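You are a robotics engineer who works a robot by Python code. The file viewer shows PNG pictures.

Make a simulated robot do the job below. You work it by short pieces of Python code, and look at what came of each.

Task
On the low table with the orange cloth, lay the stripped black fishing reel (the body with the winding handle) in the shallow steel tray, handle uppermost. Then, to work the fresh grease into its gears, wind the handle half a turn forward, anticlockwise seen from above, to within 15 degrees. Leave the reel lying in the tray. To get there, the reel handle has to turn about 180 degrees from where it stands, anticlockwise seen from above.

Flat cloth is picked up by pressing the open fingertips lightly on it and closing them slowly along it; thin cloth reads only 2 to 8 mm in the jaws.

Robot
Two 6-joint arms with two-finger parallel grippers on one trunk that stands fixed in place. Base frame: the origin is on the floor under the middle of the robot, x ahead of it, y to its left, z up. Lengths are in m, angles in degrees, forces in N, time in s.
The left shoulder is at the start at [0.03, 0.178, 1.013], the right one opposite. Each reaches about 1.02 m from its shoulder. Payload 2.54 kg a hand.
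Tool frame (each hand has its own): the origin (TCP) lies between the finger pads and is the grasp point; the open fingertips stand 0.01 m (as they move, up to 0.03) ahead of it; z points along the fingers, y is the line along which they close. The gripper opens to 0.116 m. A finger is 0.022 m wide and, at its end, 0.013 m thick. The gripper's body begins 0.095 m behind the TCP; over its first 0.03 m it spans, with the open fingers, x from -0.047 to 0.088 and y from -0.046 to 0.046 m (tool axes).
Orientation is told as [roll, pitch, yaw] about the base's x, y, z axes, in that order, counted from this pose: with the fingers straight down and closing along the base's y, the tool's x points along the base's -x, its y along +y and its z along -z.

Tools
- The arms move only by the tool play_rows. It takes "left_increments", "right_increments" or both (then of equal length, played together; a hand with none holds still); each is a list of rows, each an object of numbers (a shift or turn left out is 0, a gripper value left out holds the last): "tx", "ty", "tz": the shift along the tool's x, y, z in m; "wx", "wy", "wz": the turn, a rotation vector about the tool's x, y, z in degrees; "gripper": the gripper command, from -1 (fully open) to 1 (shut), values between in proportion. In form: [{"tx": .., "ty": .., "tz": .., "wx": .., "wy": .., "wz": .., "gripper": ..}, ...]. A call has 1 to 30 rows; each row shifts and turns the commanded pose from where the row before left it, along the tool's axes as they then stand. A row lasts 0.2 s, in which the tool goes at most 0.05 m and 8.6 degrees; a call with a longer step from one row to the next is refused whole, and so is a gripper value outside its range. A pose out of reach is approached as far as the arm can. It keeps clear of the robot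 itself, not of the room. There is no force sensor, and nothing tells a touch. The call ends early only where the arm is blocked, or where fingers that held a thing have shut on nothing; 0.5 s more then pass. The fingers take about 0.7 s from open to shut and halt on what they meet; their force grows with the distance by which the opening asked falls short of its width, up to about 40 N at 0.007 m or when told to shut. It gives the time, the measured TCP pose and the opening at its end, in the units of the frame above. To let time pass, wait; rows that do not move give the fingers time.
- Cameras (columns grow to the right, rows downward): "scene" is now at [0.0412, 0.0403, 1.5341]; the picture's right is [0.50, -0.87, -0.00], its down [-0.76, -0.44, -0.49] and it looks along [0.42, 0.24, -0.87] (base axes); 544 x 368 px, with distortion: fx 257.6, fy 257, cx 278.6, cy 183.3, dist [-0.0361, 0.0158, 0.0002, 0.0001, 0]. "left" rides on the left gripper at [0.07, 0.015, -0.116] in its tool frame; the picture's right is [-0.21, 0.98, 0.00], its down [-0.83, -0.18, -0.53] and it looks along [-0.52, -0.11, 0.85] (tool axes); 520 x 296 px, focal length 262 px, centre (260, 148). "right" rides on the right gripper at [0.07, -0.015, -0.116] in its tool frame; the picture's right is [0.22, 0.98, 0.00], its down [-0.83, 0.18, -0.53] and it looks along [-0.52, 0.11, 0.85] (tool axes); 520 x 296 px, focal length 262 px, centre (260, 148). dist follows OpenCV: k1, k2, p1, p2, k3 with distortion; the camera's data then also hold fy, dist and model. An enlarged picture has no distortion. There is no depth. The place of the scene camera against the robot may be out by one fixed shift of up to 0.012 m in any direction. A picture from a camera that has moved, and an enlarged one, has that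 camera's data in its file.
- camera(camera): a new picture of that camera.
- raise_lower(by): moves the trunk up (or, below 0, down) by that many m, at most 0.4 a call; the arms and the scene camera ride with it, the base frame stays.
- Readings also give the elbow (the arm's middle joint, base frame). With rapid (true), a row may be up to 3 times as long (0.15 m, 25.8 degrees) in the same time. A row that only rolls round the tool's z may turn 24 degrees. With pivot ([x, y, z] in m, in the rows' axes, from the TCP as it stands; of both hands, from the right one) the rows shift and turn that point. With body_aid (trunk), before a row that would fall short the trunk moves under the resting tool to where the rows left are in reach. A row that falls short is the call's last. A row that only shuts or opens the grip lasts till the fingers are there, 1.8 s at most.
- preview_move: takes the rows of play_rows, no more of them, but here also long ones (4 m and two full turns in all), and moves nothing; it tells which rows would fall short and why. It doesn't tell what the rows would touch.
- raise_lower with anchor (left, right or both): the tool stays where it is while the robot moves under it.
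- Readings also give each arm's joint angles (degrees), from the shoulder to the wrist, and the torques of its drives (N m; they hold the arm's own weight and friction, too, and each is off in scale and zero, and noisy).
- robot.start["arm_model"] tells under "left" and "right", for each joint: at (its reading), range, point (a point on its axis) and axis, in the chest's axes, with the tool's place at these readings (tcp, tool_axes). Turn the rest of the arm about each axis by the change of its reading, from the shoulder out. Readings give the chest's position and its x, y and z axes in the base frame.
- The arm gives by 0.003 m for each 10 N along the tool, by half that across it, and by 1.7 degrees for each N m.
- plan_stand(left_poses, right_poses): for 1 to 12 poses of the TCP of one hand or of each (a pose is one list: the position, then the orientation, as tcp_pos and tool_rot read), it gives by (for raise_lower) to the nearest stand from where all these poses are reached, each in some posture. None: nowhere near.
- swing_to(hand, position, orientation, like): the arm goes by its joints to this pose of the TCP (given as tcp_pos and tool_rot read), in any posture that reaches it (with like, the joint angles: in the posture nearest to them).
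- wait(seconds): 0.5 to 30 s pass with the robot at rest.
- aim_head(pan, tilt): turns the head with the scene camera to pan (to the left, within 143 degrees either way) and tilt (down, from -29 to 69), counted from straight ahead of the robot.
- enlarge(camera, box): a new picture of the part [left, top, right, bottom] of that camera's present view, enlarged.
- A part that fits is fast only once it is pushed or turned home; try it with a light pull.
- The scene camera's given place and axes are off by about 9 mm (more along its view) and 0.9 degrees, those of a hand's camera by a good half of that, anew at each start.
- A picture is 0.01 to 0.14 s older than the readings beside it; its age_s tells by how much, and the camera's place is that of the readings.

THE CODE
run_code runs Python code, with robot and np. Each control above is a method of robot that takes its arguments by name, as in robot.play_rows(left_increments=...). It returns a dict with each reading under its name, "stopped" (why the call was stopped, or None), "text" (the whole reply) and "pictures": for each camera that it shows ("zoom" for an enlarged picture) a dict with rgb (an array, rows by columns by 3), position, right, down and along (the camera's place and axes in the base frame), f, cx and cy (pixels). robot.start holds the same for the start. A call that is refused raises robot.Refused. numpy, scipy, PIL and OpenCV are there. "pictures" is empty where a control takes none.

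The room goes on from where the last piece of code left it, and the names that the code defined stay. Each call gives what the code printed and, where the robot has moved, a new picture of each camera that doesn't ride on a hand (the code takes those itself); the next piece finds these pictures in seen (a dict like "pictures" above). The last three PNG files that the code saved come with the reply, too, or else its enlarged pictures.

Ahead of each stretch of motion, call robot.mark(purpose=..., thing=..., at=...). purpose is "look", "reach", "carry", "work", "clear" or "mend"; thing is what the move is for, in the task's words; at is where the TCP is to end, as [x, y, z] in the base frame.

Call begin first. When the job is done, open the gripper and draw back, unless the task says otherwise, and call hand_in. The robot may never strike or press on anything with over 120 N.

Request:
begin()

```text
The code runs in /workdir/runs/start0.
time: 0.0
left_tcp_pos: [0.4101, 0.3693, 0.9051]
left_tool_rot: [0.0, 0.1, 0.0]
left_gripper_width: 0.116
left_joint angles: [26.7, 11.6, 0.0, 129.3, 0.0, 89.9, -26.7]
left_joint torques: [0.55, -15.0, 0.55, -6.25, -0.04, 0.04, 0.14]
left_elbow: [0.0929, 0.2101, 1.3614]
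right_tcp_pos: [0.5067, -0.0441, 0.9721]
right_tool_rot: [0.1, 0.1, 0.0]
right_gripper_width: 0.1161
right_joint angles: [-15.6, 15.6, 0.0, 114.4, 0.0, 89.9, 15.6]
right_joint torques: [0.81, -15.15, 0.2, -12.25, -0.06, 0.1, 0.02]
right_elbow: [0.1218, -0.1526, 1.3525]
trunk travel left (down, up): [-0.061, 0.479]
chest position: [0.0023, 0.001, 1.0118]
chest axes: [[1.0, 0.0004, -0.0024], [-0.0004, 1.0, -0.0008], [0.0024, 0.0008, 1.0]]
head pan, tilt: [30.0, 60.7]
at 0 s; pictures: scene
```

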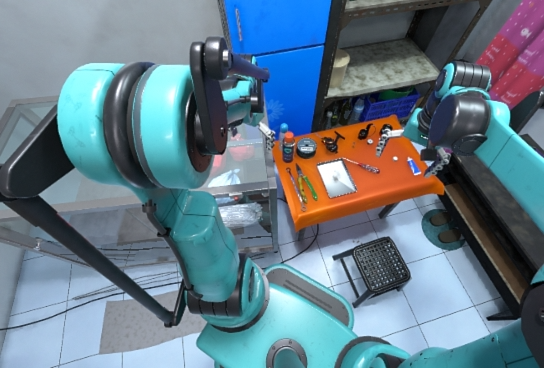

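```python
from PIL import Image
import json
print(robot.start.keys())
p=robot.start['pictures']['scene']
print({k:v for k,v in p.items() if k!='rgb'})
print(robot.start['arm_model'])
z=robot.enlarge(camera='scene',box=[265,105,455,235])
Image.fromarray(z['pictures']['zoom']['rgb']).save('a.png')
print({k:v for k,v in z['pictures']['zoom'].items() if k!='rgb'}, z['pictures']['zoom']['rgb'].shape)
z0=z['pictures']['zoom']
z=robot.enlarge(camera='scene',box=[300,118,380,172])
z1=z['pictures']['zoom']
Image.fromarray(z['pictures']['zoom']['rgb']).save('b.png')
```

```text
dict_keys(['stopped', 'text', 'time', 'left_tcp_pos', 'left_tool_rot', 'left_gripper_width', 'left_joint angles', 'left_joint torques', 'left_elbow', 'right_tcp_pos', 'right_tool_rot', 'right_gripper_width', 'right_joint angles', 'right_joint torques', 'right_elbow', 'trunk travel left (down, up)', 'chest position', 'chest axes', 'head pan, tilt', 'pictures', 'arm_model'])
{'position': array([0.0412, 0.0403, 1.5341]), 'right': array([ 5.010e-01, -8.655e-01, -5.000e-04]), 'down': array([-0.7559, -0.4373, -0.4873]), 'along': array([ 0.4215,  0.2445, -0.8732]), 'f': 257.6, 'cx': 278.6, 'cy': 183.3, 'fy': 257.0, 'dist': array([-0.0361,  0.0158,  0.0002,  0.0001,  0.    ]), 'model': 'radial', 'age_s': 0.036}
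{'left': {'at': [26.71, 11.6, 0.0, 129.26, 0.03, 89.92, -26.68], 'range': [[-129.0, 129.0], [-52.0, 84.0], [0.0, 0.0], [28.0, 167.0], [-164.0, 164.0], [-115.0, 115.0], [-172.0, 172.0]], 'point': [[0.028, 0.1774, -0.1622], [0.0276, 0.1773, 0.0015], [0.0464, 0.1868, 0.1055], [0.0903, 0.2089, 0.3481], [0.3165, 0.3227, 0.1421], [0.4058, 0.3676, 0.1424], [0.4061, 0.3677, 0.0774]], 'axis': [[-0.0024, -0.0008, 1.0], [0.0, 0.0, 0.0], [0.0, 0.0, 0.0], [0.0, 0.0, 0.0], [-0.8933, -0.4495, -0.0025], [-0.4495, 0.8933, -0.0009], [-0.0038, -0.0009, 1.0]], 'slides': [False, False, False, False, False, False, False], 'tcp': [0.4068, 0.3679, -0.1026], 'tool_axes': [[-1.0, -0.0005, -0.0038], [-0.0005, 1.0, 0.0009], [0.0038, 0.0009, -1.0]]}, 'right': {'at': [-15.63, 15.64, 0.0, 114.41, -0.03, 89.91, 15.6], 'range': [[-129.0, 129.0], [-52.0, 84.0], [0.0, 0.0], [28.0, 167.0], [-164.0, 164.0], [-115.0, 115.0], [-172.0, 172.0]], 'point': [[0.028, -0.1788, -0.1625], [0.0276, -0.179, 0.0012], [0.0549, -0.1714, 0.1035], [0.1186, -0.1536, 0.342], [0.4051, -0.0734, 0.2078], [0.5014, -0.0465, 0.2081], [0.5017, -0.0464, 0.1431]], 'axis': [[0.0024, 0.0008, -1.0], [0.0, 0.0, 0.0], [0.0, 0.0, 0.0], [0.0, 0.0, 0.0], [0.963, 0.2694, 0.0025], [-0.2694, 0.963, -0.0003], [0.004, 0.0008, -1.0]], 'slides': [False, False, False, False, False, False, False], 'tcp': [0.5024, -0.0463, -0.0369], 'tool_axes': [[-1.0, -0.0005, -0.004], [-0.0005, 1.0, 0.0008], [0.004, 0.0008, -1.0]]}}
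{'position': array([0.0412, 0.0403, 1.5341]), 'right': array([ 5.010e-01, -8.655e-01, -5.000e-04]), 'down': array([-0.7559, -0.4373, -0.4873]), 'along': array([ 0.4215,  0.2445, -0.8732]), 'f': 722.7, 'cx': 39.7, 'cy': 223.7, 'age_s': 0.036} (371, 544, 3)
at 0 s; pictures: a.png, b.png
```

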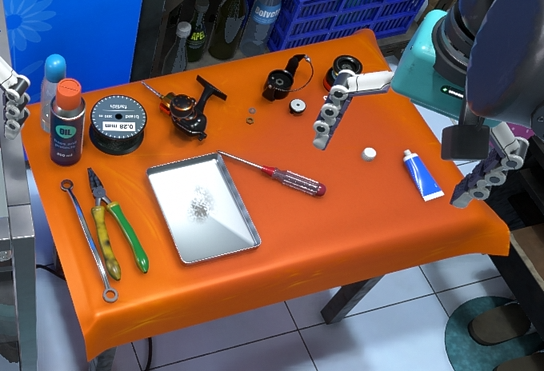

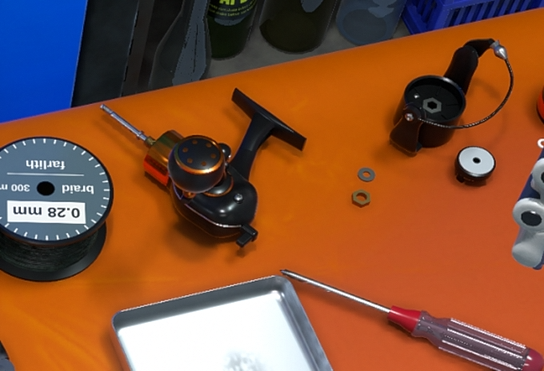

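```python
z=robot.enlarge(camera='scene',box=[312,126,350,158])
z2=z['pictures']['zoom']
Image.fromarray(z2['rgb']).resize((1088,int(z2['rgb'].shape[0]*1088/z2['rgb'].shape[1])),Image.LANCZOS).save('a.png')
print({k:v for k,v in z2.items() if k!='rgb'},z2['rgb'].shape)
l0=robot.camera(camera='left')['pictures']['left']
r0=robot.camera(camera='right')['pictures']['right']
Image.fromarray(l0['rgb']).resize((1040,592),Image.LANCZOS).save('b.png')
Image.fromarray(r0['rgb']).resize((1040,592),Image.LANCZOS).save('c.png')
for q in (l0,r0): print({k:v for k,v in q.items() if k!='rgb'})
```

```text
{'position': array([0.0412, 0.0403, 1.5341]), 'right': array([ 5.010e-01, -8.655e-01, -5.000e-04]), 'down': array([-0.7559, -0.4373, -0.4873]), 'along': array([ 0.4215,  0.2445, -0.8732]), 'f': 2956.8, 'cx': -331.8, 'cy': 662.1, 'age_s': 0.036} (371, 544, 3)
{'position': array([0.3407, 0.3854, 1.0206]), 'right': array([ 2.145e-01,  9.768e-01, -9.000e-04]), 'down': array([ 0.8266, -0.1809,  0.5329]), 'along': array([ 0.5203, -0.115 , -0.8462]), 'f': 261.6, 'cx': 260.0, 'cy': 148.0, 'age_s': 0.035}
{'position': array([ 0.4373, -0.06  ,  1.0866]), 'right': array([-2.137e-01,  9.769e-01, -5.000e-04]), 'down': array([0.8268, 0.1812, 0.5325]), 'along': array([ 0.5202,  0.1134, -0.8465]), 'f': 261.6, 'cx': 260.0, 'cy': 148.0, 'age_s': 0.047}
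at 0 s; pictures: a.png, b.png, c.png
```

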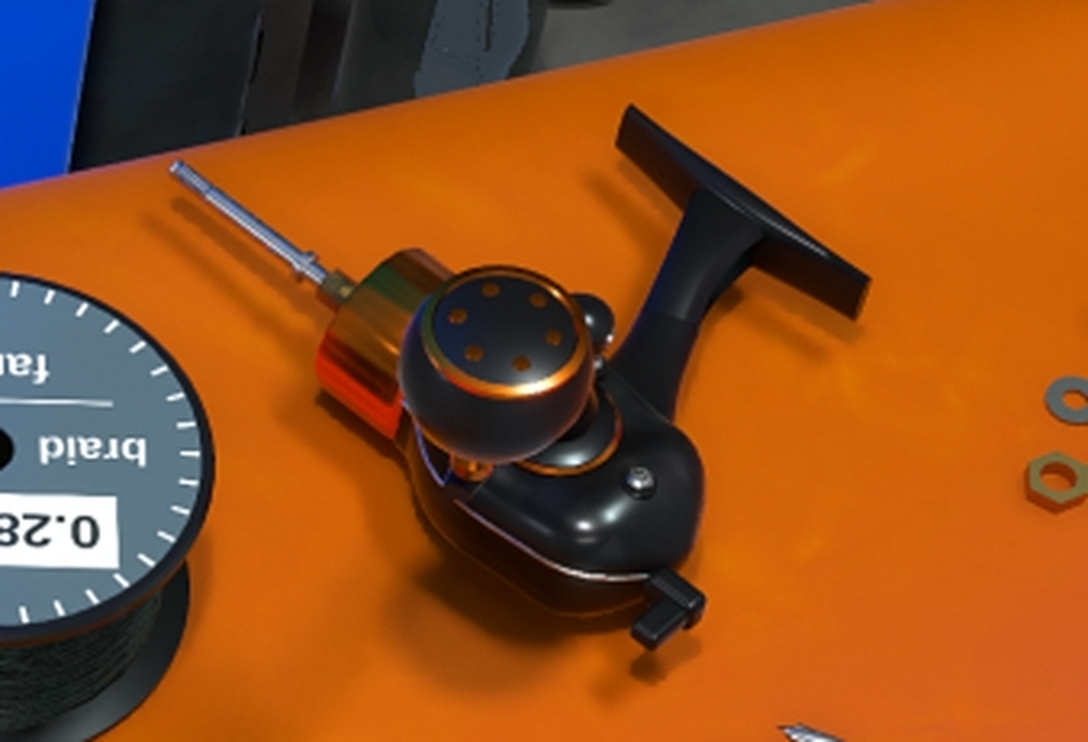

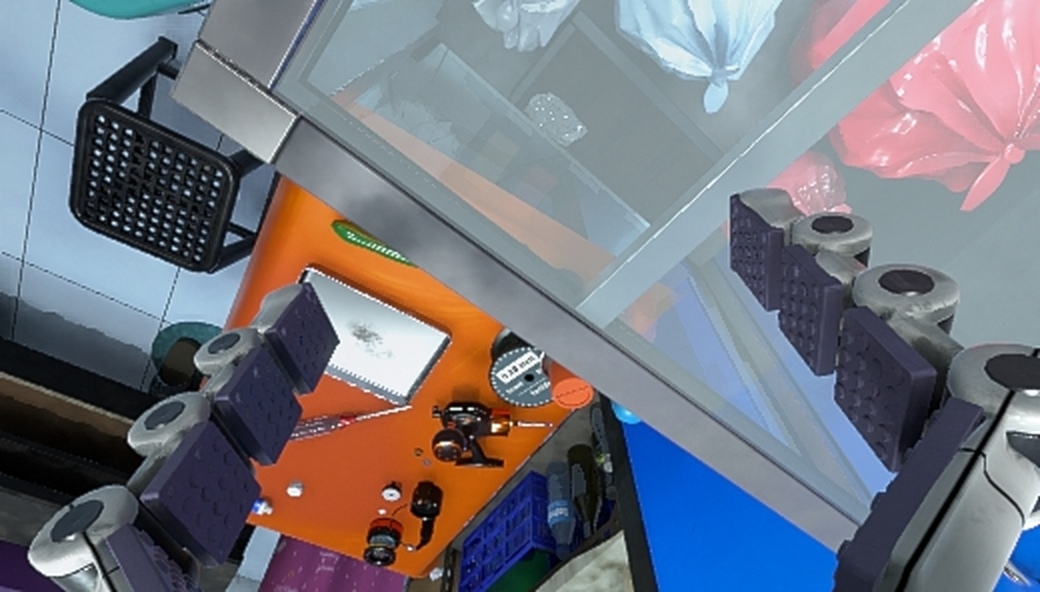

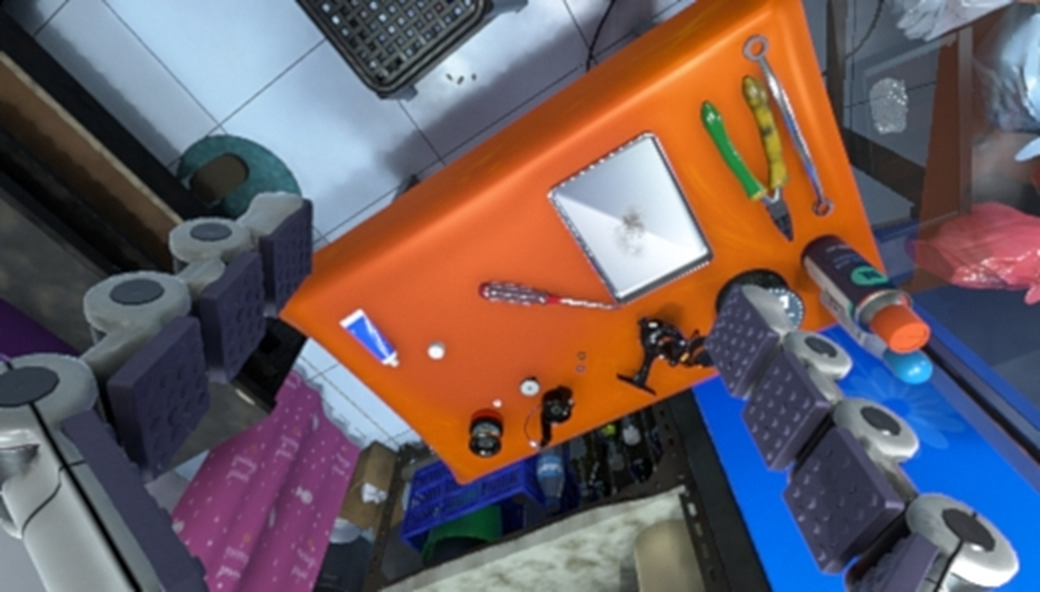

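```python
def info(q): return {k:(np.round(v,4).tolist() if isinstance(v,np.ndarray) else v) for k,v in q.items() if k!='rgb'}
def save(q,name,s=2):
    im=Image.fromarray(q['rgb']); im.resize((im.width*s,im.height*s),Image.LANCZOS).save(name)
def enl(cam,box,name=None,s=2):
    q=robot.enlarge(camera=cam,box=[int(b) for b in box])['pictures']['zoom']
    if name: save(q,name,s)
    print(info(q),q['rgb'].shape)
    return q
l1=enl('left',[200,190,290,241],'a.png')
r1=enl('right',[295,150,385,201],'b.png')
l2=enl('left',[130,120,290,211],'c.png')
```

```text
{'position': [0.3407, 0.3854, 1.0206], 'right': [0.2145, 0.9768, -0.0009], 'down': [0.8266, -0.1809, 0.5329], 'along': [0.5203, -0.115, -0.8462], 'f': 1511.4, 'cx': 346.7, 'cy': -242.0, 'age_s': 0.035} (296, 520, 3)
{'position': [0.4373, -0.06, 1.0866], 'right': [-0.2137, 0.9769, -0.0005], 'down': [0.8268, 0.1812, 0.5325], 'along': [0.5202, 0.1134, -0.8465], 'f': 1511.4, 'cx': -202.2, 'cy': -10.9, 'age_s': 0.047} (296, 520, 3)
{'position': [0.3407, 0.3854, 1.0206], 'right': [0.2145, 0.9768, -0.0009], 'down': [0.8266, -0.1809, 0.5329], 'along': [0.5203, -0.115, -0.8462], 'f': 850.2, 'cx': 422.5, 'cy': 91.1, 'age_s': 0.035} (296, 520, 3)
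at 0 s; pictures: a.png, b.png, c.png
```

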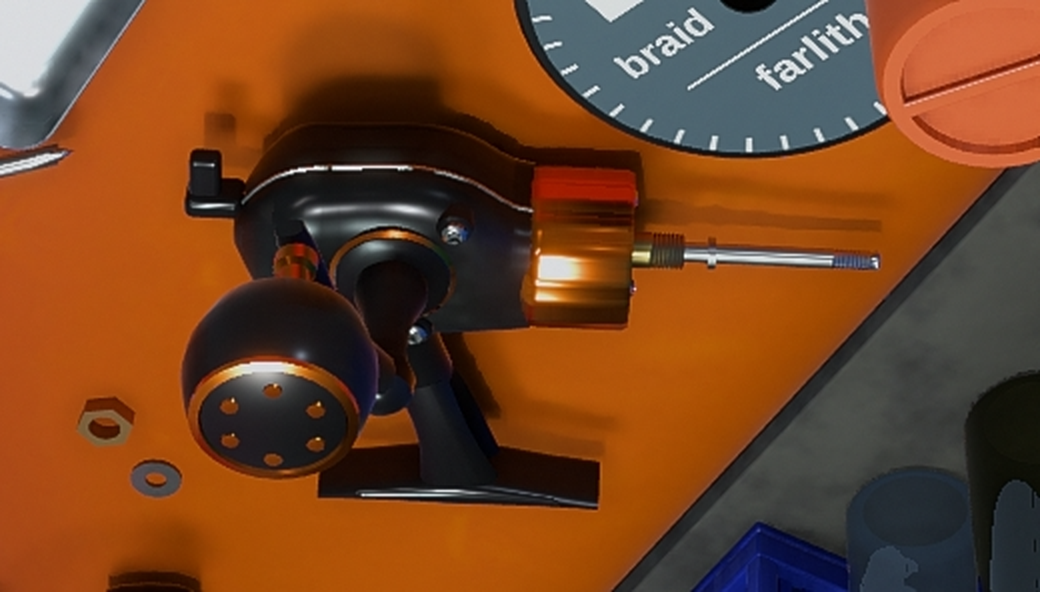

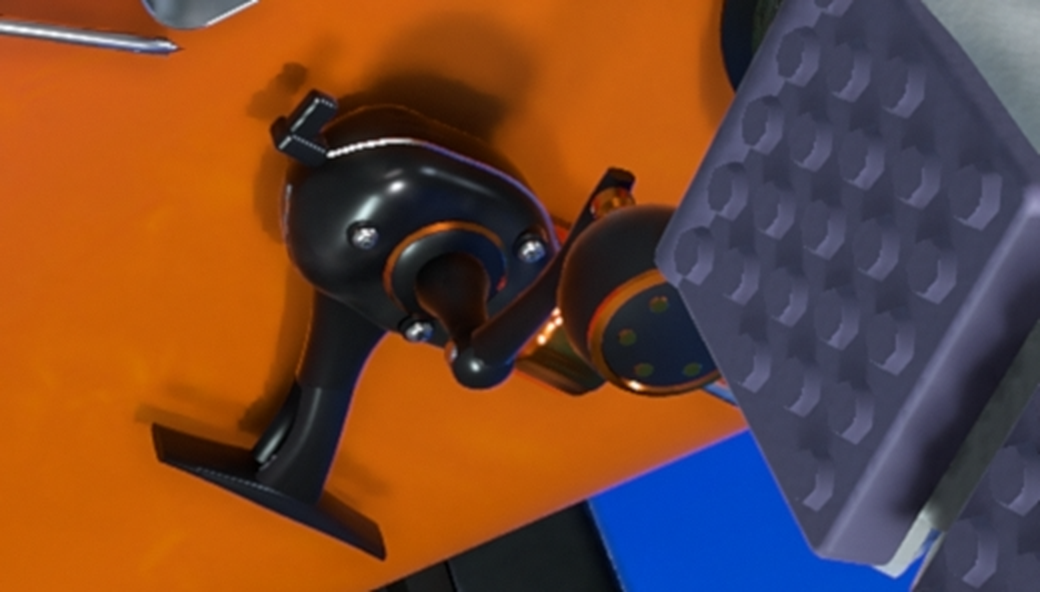

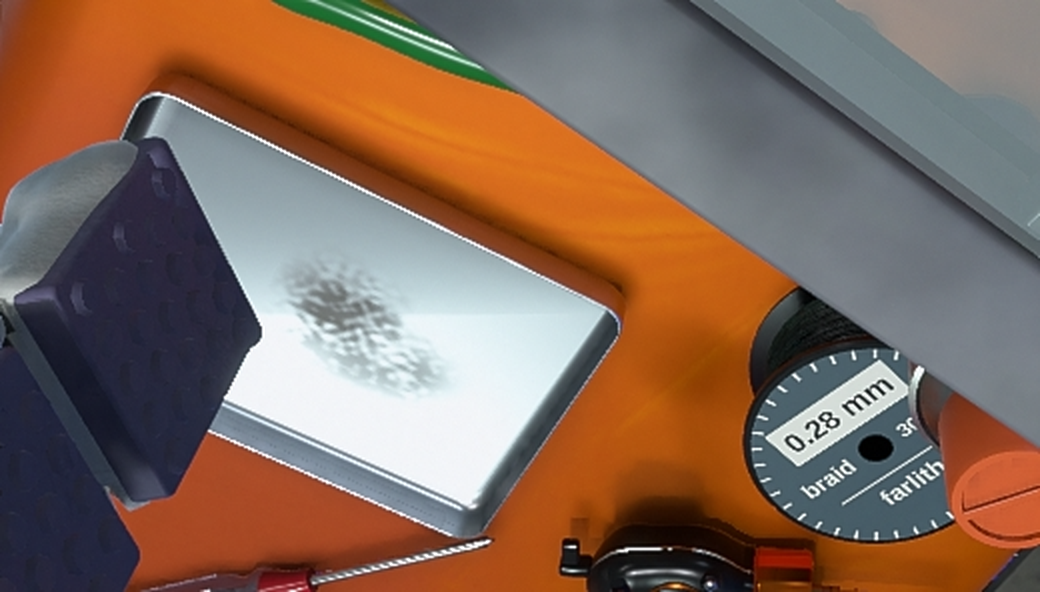

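```python
r2=enl('right',[230,55,420,163],'a.png')
z3=enl('scene',[300,148,380,202],'b.png')
z4=enl('scene',[170,60,340,280],'c.png')
```

```text
{'position': [0.4373, -0.06, 1.0866], 'right': [-0.2137, 0.9769, -0.0005], 'down': [0.8268, 0.1812, 0.5325], 'along': [0.5202, 0.1134, -0.8465], 'f': 715.9, 'cx': 82.1, 'cy': 254.7, 'age_s': 0.047} (296, 520, 3)
{'position': [0.0412, 0.0403, 1.5341], 'right': [0.501, -0.8655, -0.0005], 'down': [-0.7559, -0.4373, -0.4873], 'along': [0.4215, 0.2445, -0.8732], 'f': 1738.7, 'cx': -144.5, 'cy': 242.1, 'age_s': 0.036} (371, 544, 3)
{'position': [0.0412, 0.0403, 1.5341], 'right': [0.501, -0.8655, -0.0005], 'down': [-0.7559, -0.4373, -0.4873], 'along': [0.4215, 0.2445, -0.8732], 'f': 428.6, 'cx': 311.8, 'cy': 208.3, 'age_s': 0.036} (371, 544, 3)
at 0 s; pictures: a.png, b.png, c.png
```

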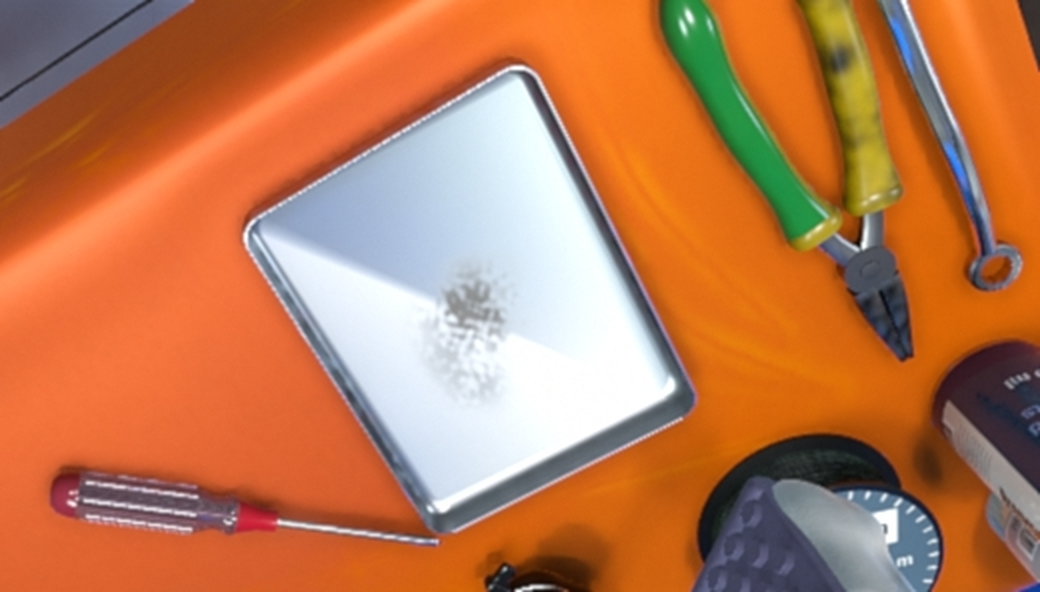

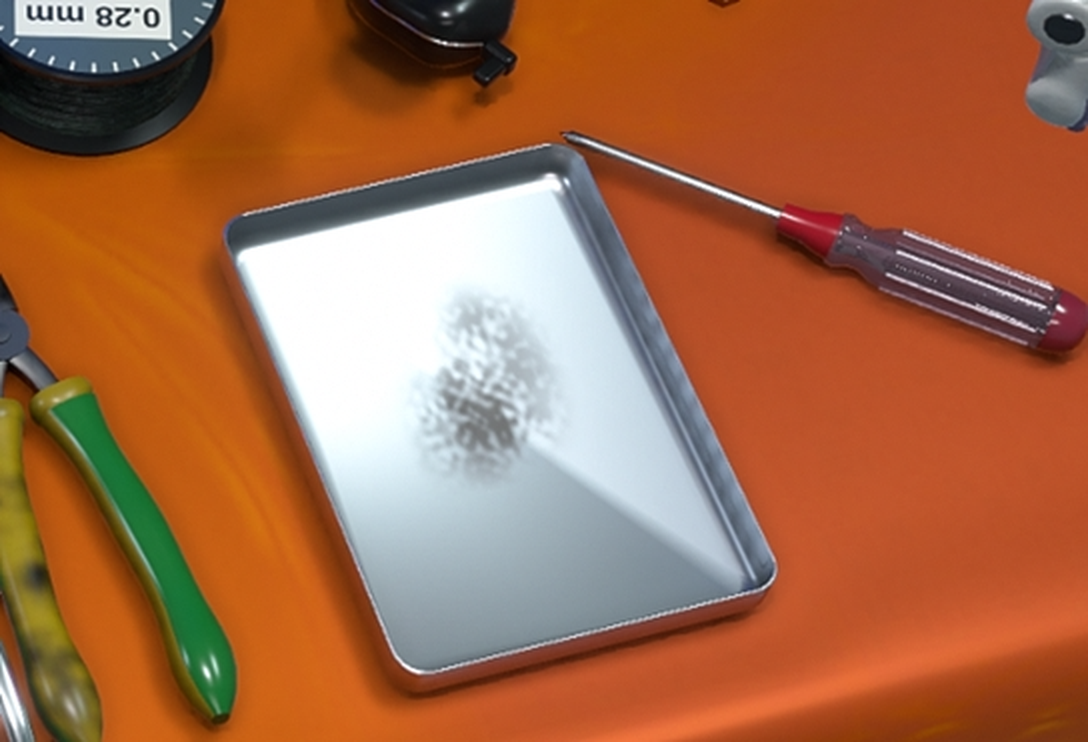

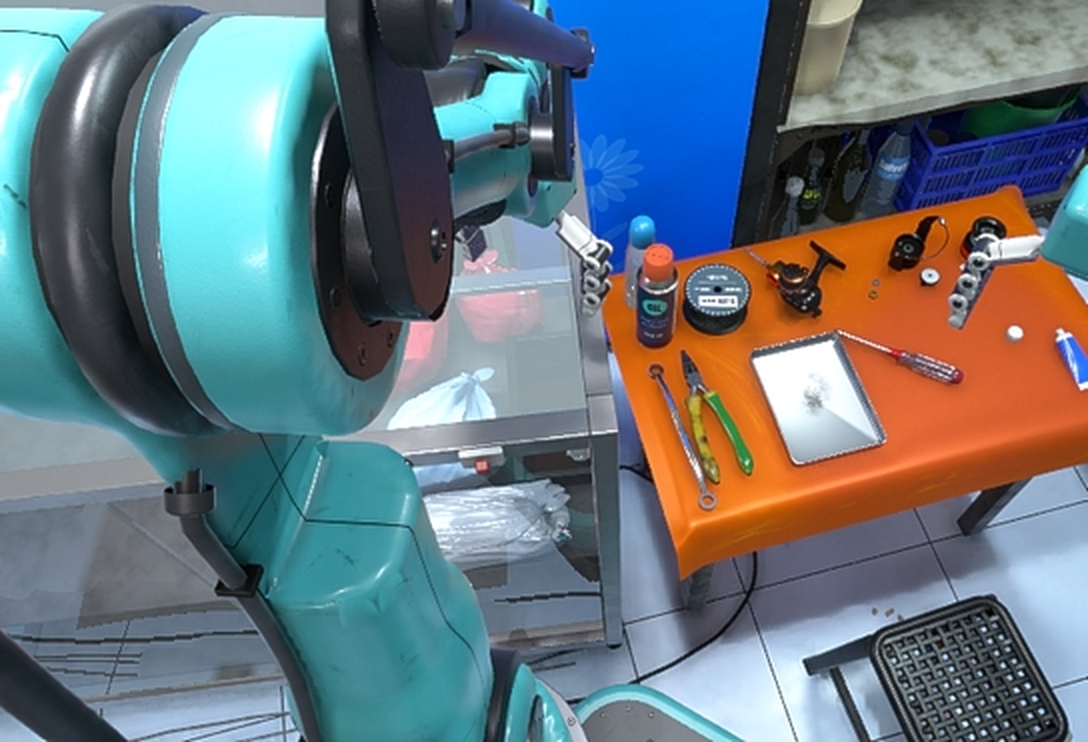

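```python
from scipy.spatial.transform import Rotation as Ro
from scipy.optimize import least_squares
np.set_printoptions(precision=4,suppress=True,linewidth=160)
def camR(q):
    M=np.array([q['right'],q['down'],q['along']]).T
    u,_,vt=np.linalg.svd(M); return u@vt
def ray(q,u,v,s=2,c=None):
    R=camR(q);o=np.array(q['position'])
    if c is not None: o=o+R@c[:3];R=R@Ro.from_rotvec(c[3:]).as_matrix()
    d=R@np.array([(u/s-q['cx'])/q['f'],(v/s-q['cy'])/q['f'],1]);return o,d/np.linalg.norm(d)
def proj(q,P,s=2,c=None):
    R=camR(q);o=np.array(q['position'])
    if c is not None: o=o+R@c[:3];R=R@Ro.from_rotvec(c[3:]).as_matrix()
    x=(np.asarray(P)-o)@R
    return np.stack([(x[...,0]/x[...,2]*q['f']+q['cx'])*s,(x[...,1]/x[...,2]*q['f']+q['cy'])*s],-1)
def tri(rs):
    A=sum(np.eye(3)-np.outer(d,d) for o,d in rs);b=sum((np.eye(3)-np.outer(d,d))@o for o,d in rs)
    P=np.linalg.solve(A,b);return P,[round(float(np.linalg.norm(np.cross(P-o,d))),4) for o,d in rs]
for q in (z0,z1,z2,z3,z4): q['cam']='scene'
for q in (l0,l1,l2): q['cam']='left'
for q in (r0,r1,r2): q['cam']='right'
obs={
'washer':[(z2,1076,400),(l1,156,479),(r0,581,369)],
'nut':[(z2,1055,476),(l1,105,425),(r0,582,356)],
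'sdtip':[(z2,781,729),(l1,72,152),(r1,181,47)],
'shaft':[(z2,174,165),(l1,880,262)],
'collar':[(z2,305,264),(l1,712,253)],
'knob':[(z2,506,326),(l1,273,424),(r1,668,338)],
'footFt':[(z2,631,104),(l1,598,508),(r1,385,560)],
'footFb':[(z2,616,146),(l1,599,462),(r1,380,524)],
'footRt':[(z2,872,279),(l1,319,497),(r1,158,460)],
'footRb':[(z2,858,319),(r1,152,424)],
'scA':[(z2,640,480),(r1,365,237)],
'scB':[(l1,453,233),(r1,531,249)],
'scC':[(l1,417,334),(r1,417,330)],
'lever':[(z2,641,632),(l1,205,155),(r1,324,98)],
'hub':[(z2,588,319),(l1,384,388),(r1,481,360)],
'knobstem':[(z2,471,466),(l1,295,260),(r1,612,204)],
'trFL':[(z3,229,220),(l2,620,320),(r2,695,409)],
'trFR':[(z3,573,147),(l2,477,536),(r2,440,533)],
'trNL':[(z3,410,671),(l2,150,94),(r2,526,67)],
'trNR':[(z3,773,583),(r2,246,230)],
'sdneck':[(z3,782,215),(l2,311,579),(r2,277,523)],
'spool':[(z1,92,378),(l2,875,447)],
'cancap':[(z0,138,174),(l0,572,393),(r0,906,336)],
}
for k,v in obs.items(): print(k,*tri([ray(*o) for o in v]))
def BA(obs):
    names=list(obs);cams=['scene','left','right']
    P0=np.array([tri([ray(*o) for o in obs[k]])[0] for k in names])
    sig={'scene':[.005,.005,.008]+[np.radians(.55)]*3,'left':[.003,.003,.004]+[np.radians(.3)]*3,'right':[.003,.003,.004]+[np.radians(.3)]*3}
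    def res(x):
        C={c:x[6*i:6*i+6] for i,c in enumerate(cams)};P=x[18:].reshape(-1,3)
        r=[C[c]/np.array(sig[c]) for c in cams]
        for k,p in zip(names,P):
            for q,u,v in obs[k]: r.append((proj(q,p,2,C[q['cam']])-[u,v])/2.5)
        return np.concatenate(r)
    s=least_squares(res,np.r_[np.zeros(18),P0.ravel()],loss='soft_l1',x_scale=.01)
    C={c:s.x[6*i:6*i+6] for i,c in enumerate(cams)};P=dict(zip(names,s.x[18:].reshape(-1,3)))
    for c in cams: print(c,C[c][:3],np.degrees(C[c][3:]))
    for k in names: print(k,P[k],[np.round(proj(q,P[k],2,C[q['cam']])-[u,v],0).tolist() for q,u,v in obs[k]])
    return C,P
C,P=BA(obs)
```

```text
washer [0.9013 0.1226 0.5162] [0.0155, 0.0044, 0.0117]
nut [0.8773 0.1178 0.5186] [0.0155, 0.0043, 0.0119]
sdtip [0.7815 0.1422 0.5283] [0.0155, 0.0056, 0.0107]
shaft [0.8882 0.3141 0.4974] [0.0057, 0.0057]
collar [0.8733 0.2755 0.5014] [0.0062, 0.0062]
knob [0.7559 0.2118 0.6416] [0.0146, 0.0058, 0.0094]
footFt [0.9081 0.234  0.5398] [0.0154, 0.0049, 0.011]
footFb [0.9059 0.2344 0.5285] [0.0154, 0.0052, 0.0106]
footRt [0.8904 0.1701 0.5389] [0.0152, 0.0044, 0.0113]
footRb [0.8425 0.153  0.5861] [0.0099, 0.0099]
scA [0.7685 0.171  0.6071] [0.0087, 0.0087]
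scB [0.7945 0.2313 0.5504] [0.0023, 0.0023]
scC [0.8228 0.2154 0.5497] [0.0029, 0.0029]
lever [0.7821 0.1748 0.5371] [0.0155, 0.006, 0.0102]
hub [0.8131 0.2109 0.5825] [0.0163, 0.0059, 0.0111]
knobstem [0.7536 0.2114 0.6023] [0.0146, 0.0059, 0.0095]
trFL [0.6824 0.2239 0.5407] [0.0159, 0.0082, 0.0084]
trFR [0.7744 0.1373 0.533 ] [0.0168, 0.0064, 0.0114]
trNL [0.5587 0.1008 0.5425] [0.0147, 0.0078, 0.0085]
trNR [0.6064 0.0062 0.6256] [0.0015, 0.0015]
sdneck [0.7874 0.063  0.5284] [0.0161, 0.0058, 0.0108]
spool [0.768  0.3056 0.5322] [0.0074, 0.0074]
cancap [0.6557 0.3584 0.6905] [0.0147, 0.0071, 0.0083]
scene [-0.0054  0.0128  0.0071] [-0.0152 -0.6331  0.0684]
left [ 0.0004  0.0014 -0.0007] [ 0.4393 -0.168   0.0923]
right [-0.0009  0.0007 -0.0002] [-0.0832  0.0174 -0.3415]
washer [0.8899 0.127  0.5157] [[0.0, -1.0], [-0.0, -1.0], [-0.0, -0.0]]
nut [0.8656 0.1227 0.5193] [[0.0, 0.0], [0.0, 0.0], [1.0, 1.0]]
sdtip [0.7738 0.1462 0.5248] [[-0.0, -1.0], [-1.0, -2.0], [-0.0, 1.0]]
shaft [0.8381 0.3167 0.533 ] [[0.0, -0.0], [-0.0, -0.0]]
collar [0.8274 0.2805 0.5331] [[-0.0, 1.0], [0.0, 1.0]]
knob [0.7479 0.2154 0.6386] [[2.0, 1.0], [1.0, 1.0], [1.0, -1.0]]
footFt [0.8972 0.2376 0.5387] [[0.0, -0.0], [0.0, -0.0], [0.0, -0.0]]
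footFb [0.8951 0.2381 0.5272] [[0.0, -1.0], [0.0, 1.0], [-0.0, -3.0]]
footRt [0.8796 0.1741 0.5379] [[1.0, -1.0], [-0.0, -2.0], [1.0, 0.0]]
footRb [0.8794 0.1744 0.5246] [[0.0, -1.0], [-0.0, -1.0]]
scA [0.7979 0.1931 0.5494] [[0.0, -1.0], [-0.0, -1.0]]
scB [0.7934 0.2306 0.549 ] [[-0.0, -0.0], [0.0, 0.0]]
scC [0.8216 0.2147 0.5484] [[-1.0, -2.0], [0.0, 2.0]]
lever [0.7744 0.1788 0.5334] [[2.0, 4.0], [1.0, 1.0], [2.0, 0.0]]
hub [0.8044 0.2148 0.5798] [[-6.0, 2.0], [-1.0, 1.0], [-1.0, 3.0]]
knobstem [0.7461 0.2151 0.5988] [[1.0, -2.0], [-0.0, -1.0], [0.0, -1.0]]
trFL [0.6767 0.2279 0.5348] [[-1.0, 2.0], [0.0, 5.0], [-0.0, -0.0]]
trFR [0.7675 0.1412 0.5284] [[-4.0, -1.0], [-1.0, -0.0], [-4.0, 1.0]]
trNL [0.5536 0.1041 0.5346] [[-2.0, -1.0], [-1.0, -0.0], [-1.0, 0.0]]
trNR [0.6408 0.0167 0.5331] [[-0.0, -0.0], [-0.0, -0.0]]
sdneck [0.7791 0.0672 0.5259] [[-1.0, 1.0], [1.0, 2.0], [-1.0, -1.0]]
spool [0.7293 0.309  0.5616] [[-0.0, 1.0], [0.0, 1.0]]
cancap [0.6497 0.3623 0.6858] [[0.0, 2.0], [1.0, 0.0], [0.0, 1.0]]
at 0 s; pictures: none, as the robot has not moved
```

```python
print(robot.plan_stand(left_poses=[[0.748,0.215,0.62,0,0,0]]))
for pos in ([0.795,0.21,0.535],[0.818,0.25,0.535],[0.86,0.21,0.535]):
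    for pit in (0,-10,-20,-30,-40,-50,-60):
        r=robot.plan_stand(left_poses=[pos+[0,pit,0]])
        print(pos,pit,r['text'].replace('\n',' | ')[:200])
# cabinet
for k,v in {'cabcorner':[(z4,611,431),(l0,176,91)],'cab2':[(z4,612,394),(l0,274,164)],'cab3':[(z4,587,396),(l0,298,116)]}.items():
    print(k,*tri([ray(q,u,w,2,C[q['cam']]) for q,u,w in v]))
```

```text
{'stopped': None, 'text': 'by: 0.0', 'by': 0.0, 'pictures': {}}
[0.795, 0.21, 0.535] 0 by: None
[0.795, 0.21, 0.535] -10 by: None
[0.795, 0.21, 0.535] -20 by: None
[0.795, 0.21, 0.535] -30 by: None
[0.795, 0.21, 0.535] -40 by: None
[0.795, 0.21, 0.535] -50 by: None
[0.795, 0.21, 0.535] -60 by: None
[0.818, 0.25, 0.535] 0 by: None
[0.818, 0.25, 0.535] -10 by: None
[0.818, 0.25, 0.535] -20 by: None
[0.818, 0.25, 0.535] -30 by: None
[0.818, 0.25, 0.535] -40 by: None
[0.818, 0.25, 0.535] -50 by: None
[0.818, 0.25, 0.535] -60 by: None
[0.86, 0.21, 0.535] 0 by: None
[0.86, 0.21, 0.535] -10 by: None
[0.86, 0.21, 0.535] -20 by: None
[0.86, 0.21, 0.535] -30 by: None
[0.86, 0.21, 0.535] -40 by: None
[0.86, 0.21, 0.535] -50 by: None
[0.86, 0.21, 0.535] -60 by: None
cabcorner [0.3503 0.2497 0.8128] [0.0003, 0.0003]
cab2 [0.386  0.2707 0.8095] [0.0008, 0.0008]
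cab3 [0.3703 0.2898 0.8122] [0.0012, 0.0012]
at 0 s; pictures: scene
```

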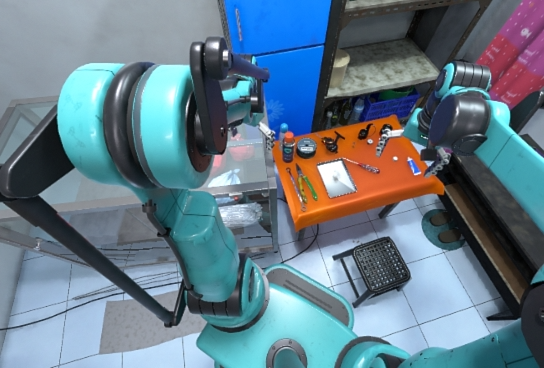

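```python
R0=np.diag([-1.,1,-1])
def rpy2R(r): return Ro.from_euler('xyz',r,degrees=True).as_matrix()@R0
def R2rpy(R): return Ro.from_matrix(R@R0).as_euler('xyz',degrees=True)
st=robot.start
def pose(h,s=None):
    s=s or st
    return np.array(s[h+'_tcp_pos'],float),rpy2R(s[h+'_tool_rot'])
def mkrows(p,R,seq):
    rows=[]
    for e in seq:
        p2,R2=np.asarray(e[0],float),e[1]
        t=R.T@(p2-p);w=Ro.from_matrix(R.T@R2).as_rotvec(degrees=True)
        d=dict(zip(['tx','ty','tz','wx','wy','wz'],map(float,np.r_[t,w])))
        if len(e)>2 and e[2] is not None: d['gripper']=float(e[2])
        rows.append(d);p,R=p2,R2
    return rows
def prev(h,seq):
    return robot.preview_move(**{h+'_increments':mkrows(*pose(h),seq)})
for pos,pit in (([0.748,0.215,0.62],0),([0.795,0.21,0.535],0),([0.795,0.21,0.535],-20),([0.795,0.21,0.535],-30),([0.795,0.21,0.535],-40),([0.795,0.21,0.535],-50)):
    r=prev('left',[(pos,rpy2R([0,pit,0]))]);print(pos,pit,r['text'])
print(r.keys())
def maxx(h,y,z,pit):
    lo,hi=0.4,0.95;by=None
    for i in range(8):
        m=(lo+hi)/2
        b=robot.plan_stand(**{h+'_poses':[[m,y,z,0,pit,0]]})['by']
        if b is None: hi=m
        else: lo=m;by=b
    return round(lo,3),by
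for z in (0.535,0.62):
    for pit in (0,-15,-30,-45):
        print(z,pit,maxx('left',0.2,z,pit),maxx('right',0.1,z,pit))
```

```text
[0.748, 0.215, 0.62] 0 every row is in reach
[0.795, 0.21, 0.535] 0 left hand would fall short: row 1 (row 1: joint 2 at its end (1 is at the shoulder); short by 0.092 m and 0.0 degrees; no clear posture reaches the last pose from here; with body_aid the robot looks for a place from which the rows are in reach)
[0.795, 0.21, 0.535] -20 left hand would fall short: row 1 (row 1: joint 2 at its end (1 is at the shoulder); short by 0.045 m and 2.0 degrees; no clear posture reaches the last pose from here; with body_aid the robot looks for a place from which the rows are in reach)
[0.795, 0.21, 0.535] -30 left hand would fall short: row 1 (row 1: joint 2 at its end (1 is at the shoulder); short by 0.035 m and 2.0 degrees; the last pose is in reach with the trunk moved by -0.05 m; with body_aid the robot looks for a place from which the rows are in reach)
[0.795, 0.21, 0.535] -40 left hand would fall short: row 1 (row 1: joint 2 at its end (1 is at the shoulder); short by 0.038 m and 3.0 degrees; the last pose is in reach with the trunk moved by -0.05 m; with body_aid the robot looks for a place from which the rows are in reach)
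[0.795, 0.21, 0.535] -50 left hand would fall short: row 1 (row 1: joint 2 at its end (1 is at the shoulder); short by 0.051 m and 4.0 degrees; no clear posture reaches the last pose from here; with body_aid the robot looks for a place from which the rows are in reach)
dict_keys(['stopped', 'text', 'left hand would fall short', 'pictures'])
0.535 0 (0.4, None) (0.6, 0.0)
0.535 -15 (0.714, 0.0) (0.647, 0.0)
0.535 -30 (0.722, 0.0) (0.4, None)
0.535 -45 (0.4, None) (0.4, None)
0.62 0 (0.75, 0.0) (0.694, 0.0)
0.62 -15 (0.806, 0.0) (0.75, 0.0)
0.62 -30 (0.845, 0.0) (0.789, 0.0)
0.62 -45 (0.4, None) (0.793, 0.0)
at 0 s; pictures: scene
```

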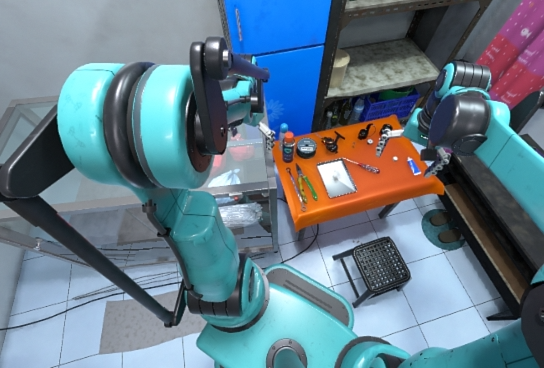

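```python
from PIL import ImageDraw
def overlay(q,name,lines=(),pts=(),c=None,s=2):
    im=Image.fromarray(q['rgb']); im=im.resize((im.width*s,im.height*s),Image.LANCZOS);d=ImageDraw.Draw(im)
    for L in lines:
        uv=proj(q,np.array(L),s,c);d.line([tuple(x) for x in uv],fill=(0,255,0),width=1)
    for p in pts:
        u,v=proj(q,np.array(p),s,c);d.line([u-5,v,u+5,v],fill=(0,255,255));d.line([u,v-5,u,v+5],fill=(0,255,255))
    if name: im.save(name)
    return im
p,R=pose('left')
la=enl('left',[70,125,230,216]);lb=enl('left',[330,80,490,171])
L=[[p+R@np.array(x) for x in ([-.011,sg*.058,-.02],[-.011,sg*.058,.01],[.011,sg*.058,.01],[.011,sg*.058,-.02])] for sg in (1,-1)]
overlay(la,'a.png',L);overlay(lb,'b.png',L)
```

```text
{'position': [0.3407, 0.3854, 1.0206], 'right': [0.2145, 0.9768, -0.0009], 'down': [0.8266, -0.1809, 0.5329], 'along': [0.5203, -0.115, -0.8462], 'f': 850.2, 'cx': 617.5, 'cy': 74.9, 'age_s': 0.035} (296, 520, 3)
{'position': [0.3407, 0.3854, 1.0206], 'right': [0.2145, 0.9768, -0.0009], 'down': [0.8266, -0.1809, 0.5329], 'along': [0.5203, -0.115, -0.8462], 'f': 850.2, 'cx': -227.5, 'cy': 221.1, 'age_s': 0.035} (296, 520, 3)
at 0 s; pictures: a.png, b.png
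```

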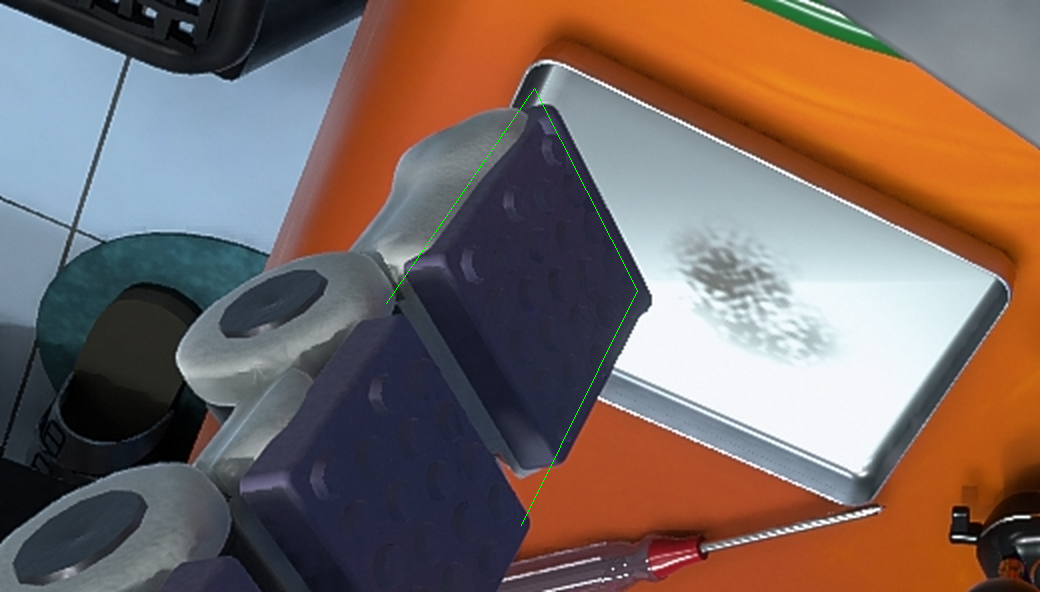

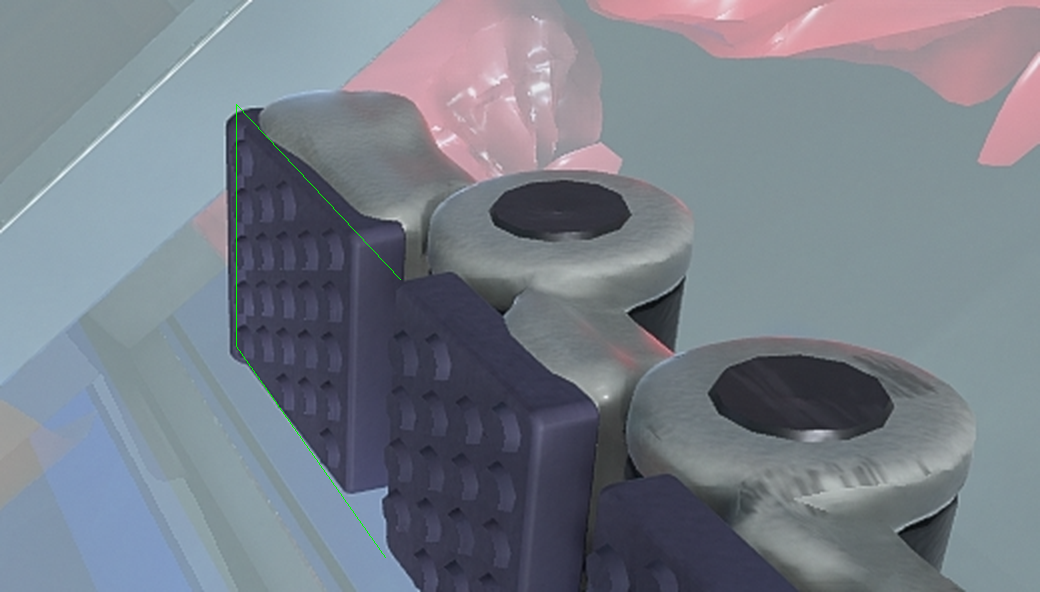

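```python
def onz(q,u,v,z,c=None):
    o,d=ray(q,u,v,2,C[q['cam']] if c is None else c);return o+d*(z-o[2])/d[2]
rim=[(z3,[(250,213),(400,179),(545,145),(590,168),(680,362),(773,563),(755,593),(600,630),(430,673),(392,655),(310,455),(226,245),(229,220),(573,147),(410,671),(773,583)]),
(l2,[(175,97),(390,202),(600,305),(618,340),(550,435),(487,530),(450,533),(330,484),(215,434),(135,108),(123,135),(620,320),(477,536),(150,94)]),
(r2,[(260,218),(380,143),(500,70),(540,80),(615,235),(692,390),(680,420),(570,474),(460,529),(425,520),(335,383),(248,250),(695,409),(440,533),(526,67),(246,230)])]
def rot2(a): a=np.radians(a);return np.array([[np.cos(a),-np.sin(a)],[np.sin(a),np.cos(a)]])
def sdf(xy,T):
    q=np.abs((np.asarray(xy)-T[:2])@rot2(T[3]))-T[4:6]+T[6]
    return np.linalg.norm(np.maximum(q,0),axis=-1)+np.minimum(q.max(-1),0)-T[6]
def fittray(rim):
    f=lambda T:np.array([sdf(onz(q,u,v,T[2])[:2],T) for q,ps in rim for u,v in ps])
    s=least_squares(f,[.66,.1225,.533,45,.09,.065,.01],x_scale=[.01,.01,.01,5,.01,.01,.01]);print(s.x,np.std(s.fun));return s.x
T=fittray(rim)
def trayline(T,z=None,ins=0):
    o=[]
    for i,(a,b) in enumerate(((1,1),(-1,1),(-1,-1),(1,-1))):
        for t in np.radians(np.linspace(90*i,90*i+90,6)):
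            o.append(np.r_[T[:2]+rot2(T[3])@([a*(T[4]-T[6]),b*(T[5]-T[6])]+(T[6]-ins)*np.array([np.cos(t),np.sin(t)])),T[2] if z is None else z])
    return o+o[:1]
for k,v in {'ring':[(l1,391,281),(r1,445,276),(z2,558,420)],'ball':[(l1,381,386),(r1,482,359),(z2,583,322)],'floorFR':[(z3,560,188),(l2,470,502),(r2,436,502)],'stain':[(z3,480,420),(l2,325,305),(r2,470,305)],'armend':[(l1,290,224),(r1,622,174)],'rest':[(l1,480,440),(r1,275,440)]}.items():
    print(k,*tri([ray(q,u,w,2,C[q['cam']]) for q,u,w in v]))
def circ(c,r,n=(0,0,1)):
    n=np.array(n,float);n/=np.linalg.norm(n);a=np.cross(n,[.3,.9,.1]);a/=np.linalg.norm(a);b=np.cross(n,a)
    return [np.array(c)+r*(a*np.cos(t)+b*np.sin(t)) for t in np.linspace(0,2*np.pi,40)]
overlay(z3,'a.png',[trayline(T),trayline(T,.516,.002)],c=C['scene'])
H=np.array([.8045,.2145])
L=[circ([*H,.552],.013),circ([*H,.558],.008),circ([*H,.572],.0055),circ([*H,.580],.0065)]
def bright(q,g=.55):
    q=dict(q);q['rgb']=(255*(q['rgb']/255.)**g).astype(np.uint8);return q
overlay(bright(r1),'b.png',L,c=C['right']);overlay(bright(l1),'c.png',L,c=C['left'])
```

```text
[ 0.6592  0.1225  0.5331 45.307   0.0899  0.0646  0.0091] 0.00046614872238963617
ring [0.8036 0.214  0.5499] [0.0001, 0.0004, 0.0005]
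ball [0.8033 0.2146 0.5803] [0.0002, 0.0004, 0.0005]
floorFR [0.7582 0.139  0.5173] [0.0011, 0.0012, 0.0011]
stain [0.6562 0.1216 0.5209] [0.0018, 0.0016, 0.0013]
armend [0.7403 0.2157 0.5957] [0.0004, 0.0004]
rest [0.8856 0.2094 0.5194] [0.003, 0.003]
at 0 s; pictures: a.png, b.png, c.png
```

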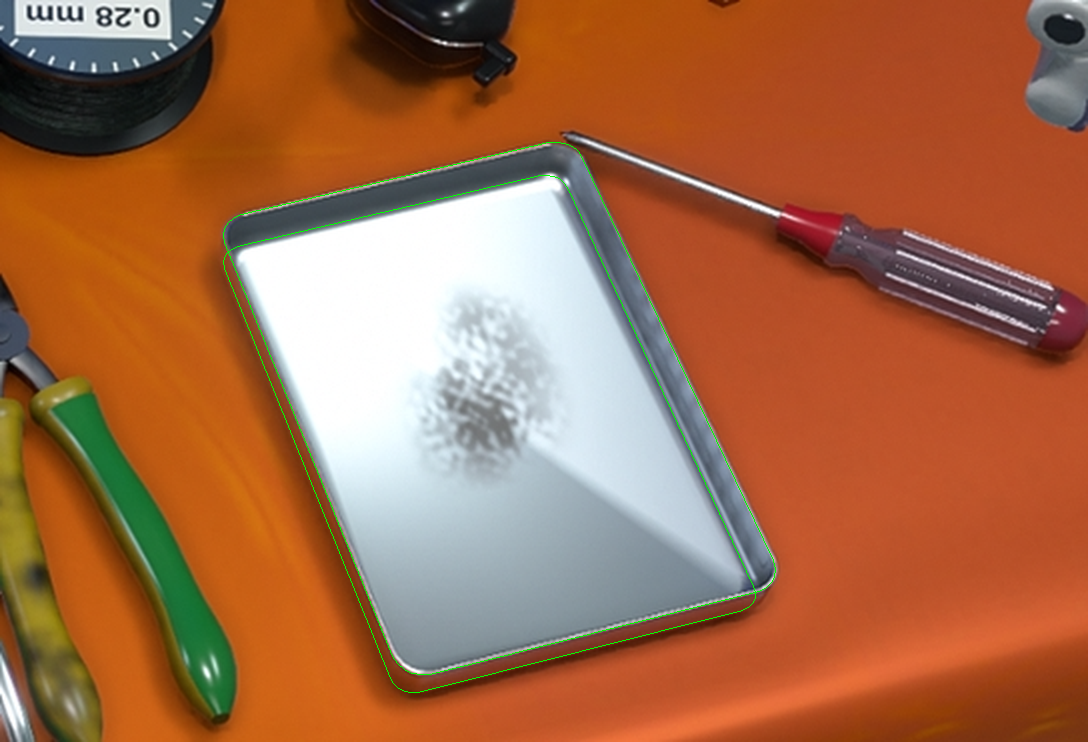

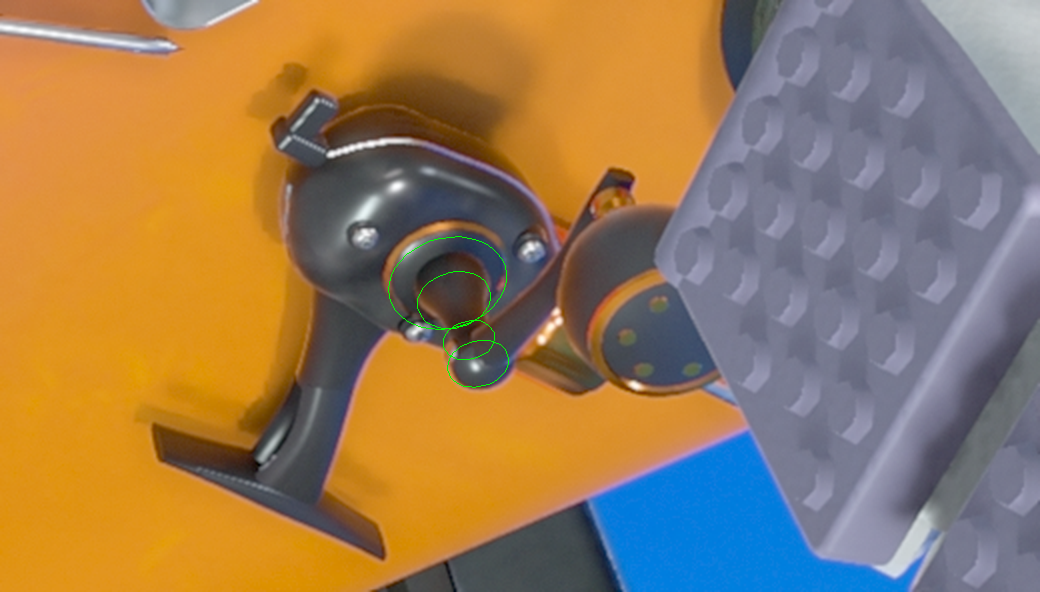

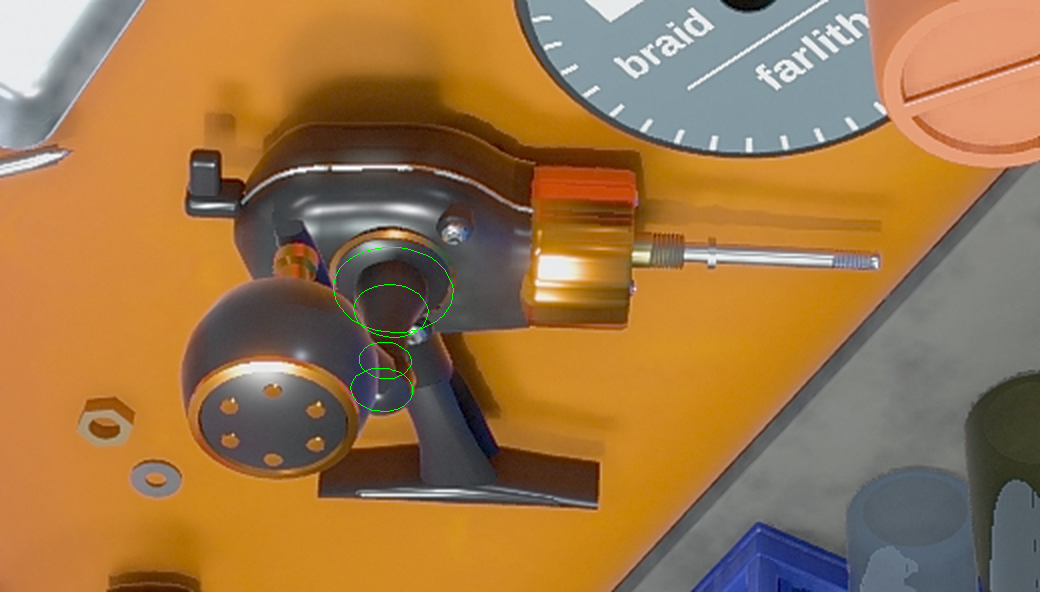

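```python
H=np.array([.8035,.2143])
outl=[onz(l1,u,v,.533)[:2] for u,v in [(243,200),(270,178),(320,167),(400,166),(450,176),(490,198),(530,210),(190,150),(222,150),(186,208),(881,262)]]
outl+=[onz(r1,u,v,.533)[:2] for u,v in [(330,153),(400,141),(470,160),(530,200),(285,225),(300,275),(315,93),(337,105),(273,135)]]
outl+=[P[k][:2] for k in ('footFt','footFb','footRt','footRb')]
outl=np.array(outl)-H
fd=P['footFt']-P['footRt'];print('foot dir',np.degrees(np.arctan2(fd[1],fd[0])))
sd=P['shaft']-P['collar'];print('shaft dir',np.degrees(np.arctan2(sd[1],sd[0])))
print(outl@rot2(74))
from scipy.optimize import minimize
for dy in range(-60,1,4):
    f=lambda h:sdf(outl@rot2(dy).T+h,T).max()
    g=lambda h:np.log(np.exp(sdf(outl@rot2(dy).T+h,T)/.001).sum())
    s=minimize(g,[.62,.12],method='Nelder-Mead',options=dict(xatol=1e-5));print(dy,s.x,round(-f(s.x),4))
Hp=np.array([.618,.121]);dz=.055
seq=[([.765,.2143,.75],rpy2R([0,-12,0])),([.7975,.2143,.592+dz],rpy2R([0,-12,-1])),([.7975,.2143,.635+dz],rpy2R([0,-12,-1])),([.613,.124,.635+dz],rpy2R([0,-12,-30])),([.613,.124,.593+dz],rpy2R([0,-12,-30]))]
for a in range(0,181,30): seq.append(([*(Hp+.057*rot2(150+a)[:,0]),.635+dz],rpy2R([0,0,-30+a])))
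print(prev('left',seq)['text'])
```

```text
foot dir 74.54193280065545
shaft dir 73.54168646315426
[[-0.0345  0.0051]
 [-0.0284  0.0121]
 [-0.0174  0.0161]
 [ 0.0001  0.0175]
 [ 0.0111  0.0152]
 [ 0.0201  0.0091]
 [ 0.029   0.0061]
 [-0.0458  0.0194]
 [-0.0388  0.0198]
 [-0.0471  0.0019]
 [ 0.1082 -0.005 ]
 [-0.0323  0.0064]
 [-0.0205  0.0166]
 [-0.0036  0.02  ]
 [ 0.0152  0.0175]
 [-0.0293 -0.015 ]
 [-0.0179 -0.0251]
 [-0.0449  0.0181]
 [-0.0387  0.0178]
 [-0.0464  0.0043]
 [ 0.0482 -0.0836]
 [ 0.0481 -0.0815]
 [-0.0176 -0.0842]
 [-0.0174 -0.084 ]]
-60 [0.6285 0.1314] -0.0039
-56 [0.6248 0.1291] -0.0028
-52 [0.6213 0.1267] -0.0014
-48 [0.6179 0.1244] 0.0003
-44 [0.6166 0.1238] 0.0024
-40 [0.616  0.1237] 0.0047
-36 [0.6156 0.1236] 0.0072
-32 [0.6154 0.1234] 0.0101
-28 [0.615  0.1237] 0.0119
-24 [0.6147 0.1244] 0.0116
-20 [0.6149 0.1249] 0.0116
-16 [0.6156 0.1253] 0.0112
-12 [0.6208 0.1264] 0.0083
-8 [0.6251 0.1251] 0.005
-4 [0.6298 0.124 ] 0.002
0 [0.635  0.1232] -0.0006
every row is in reach
at 0 s; pictures: scene
```

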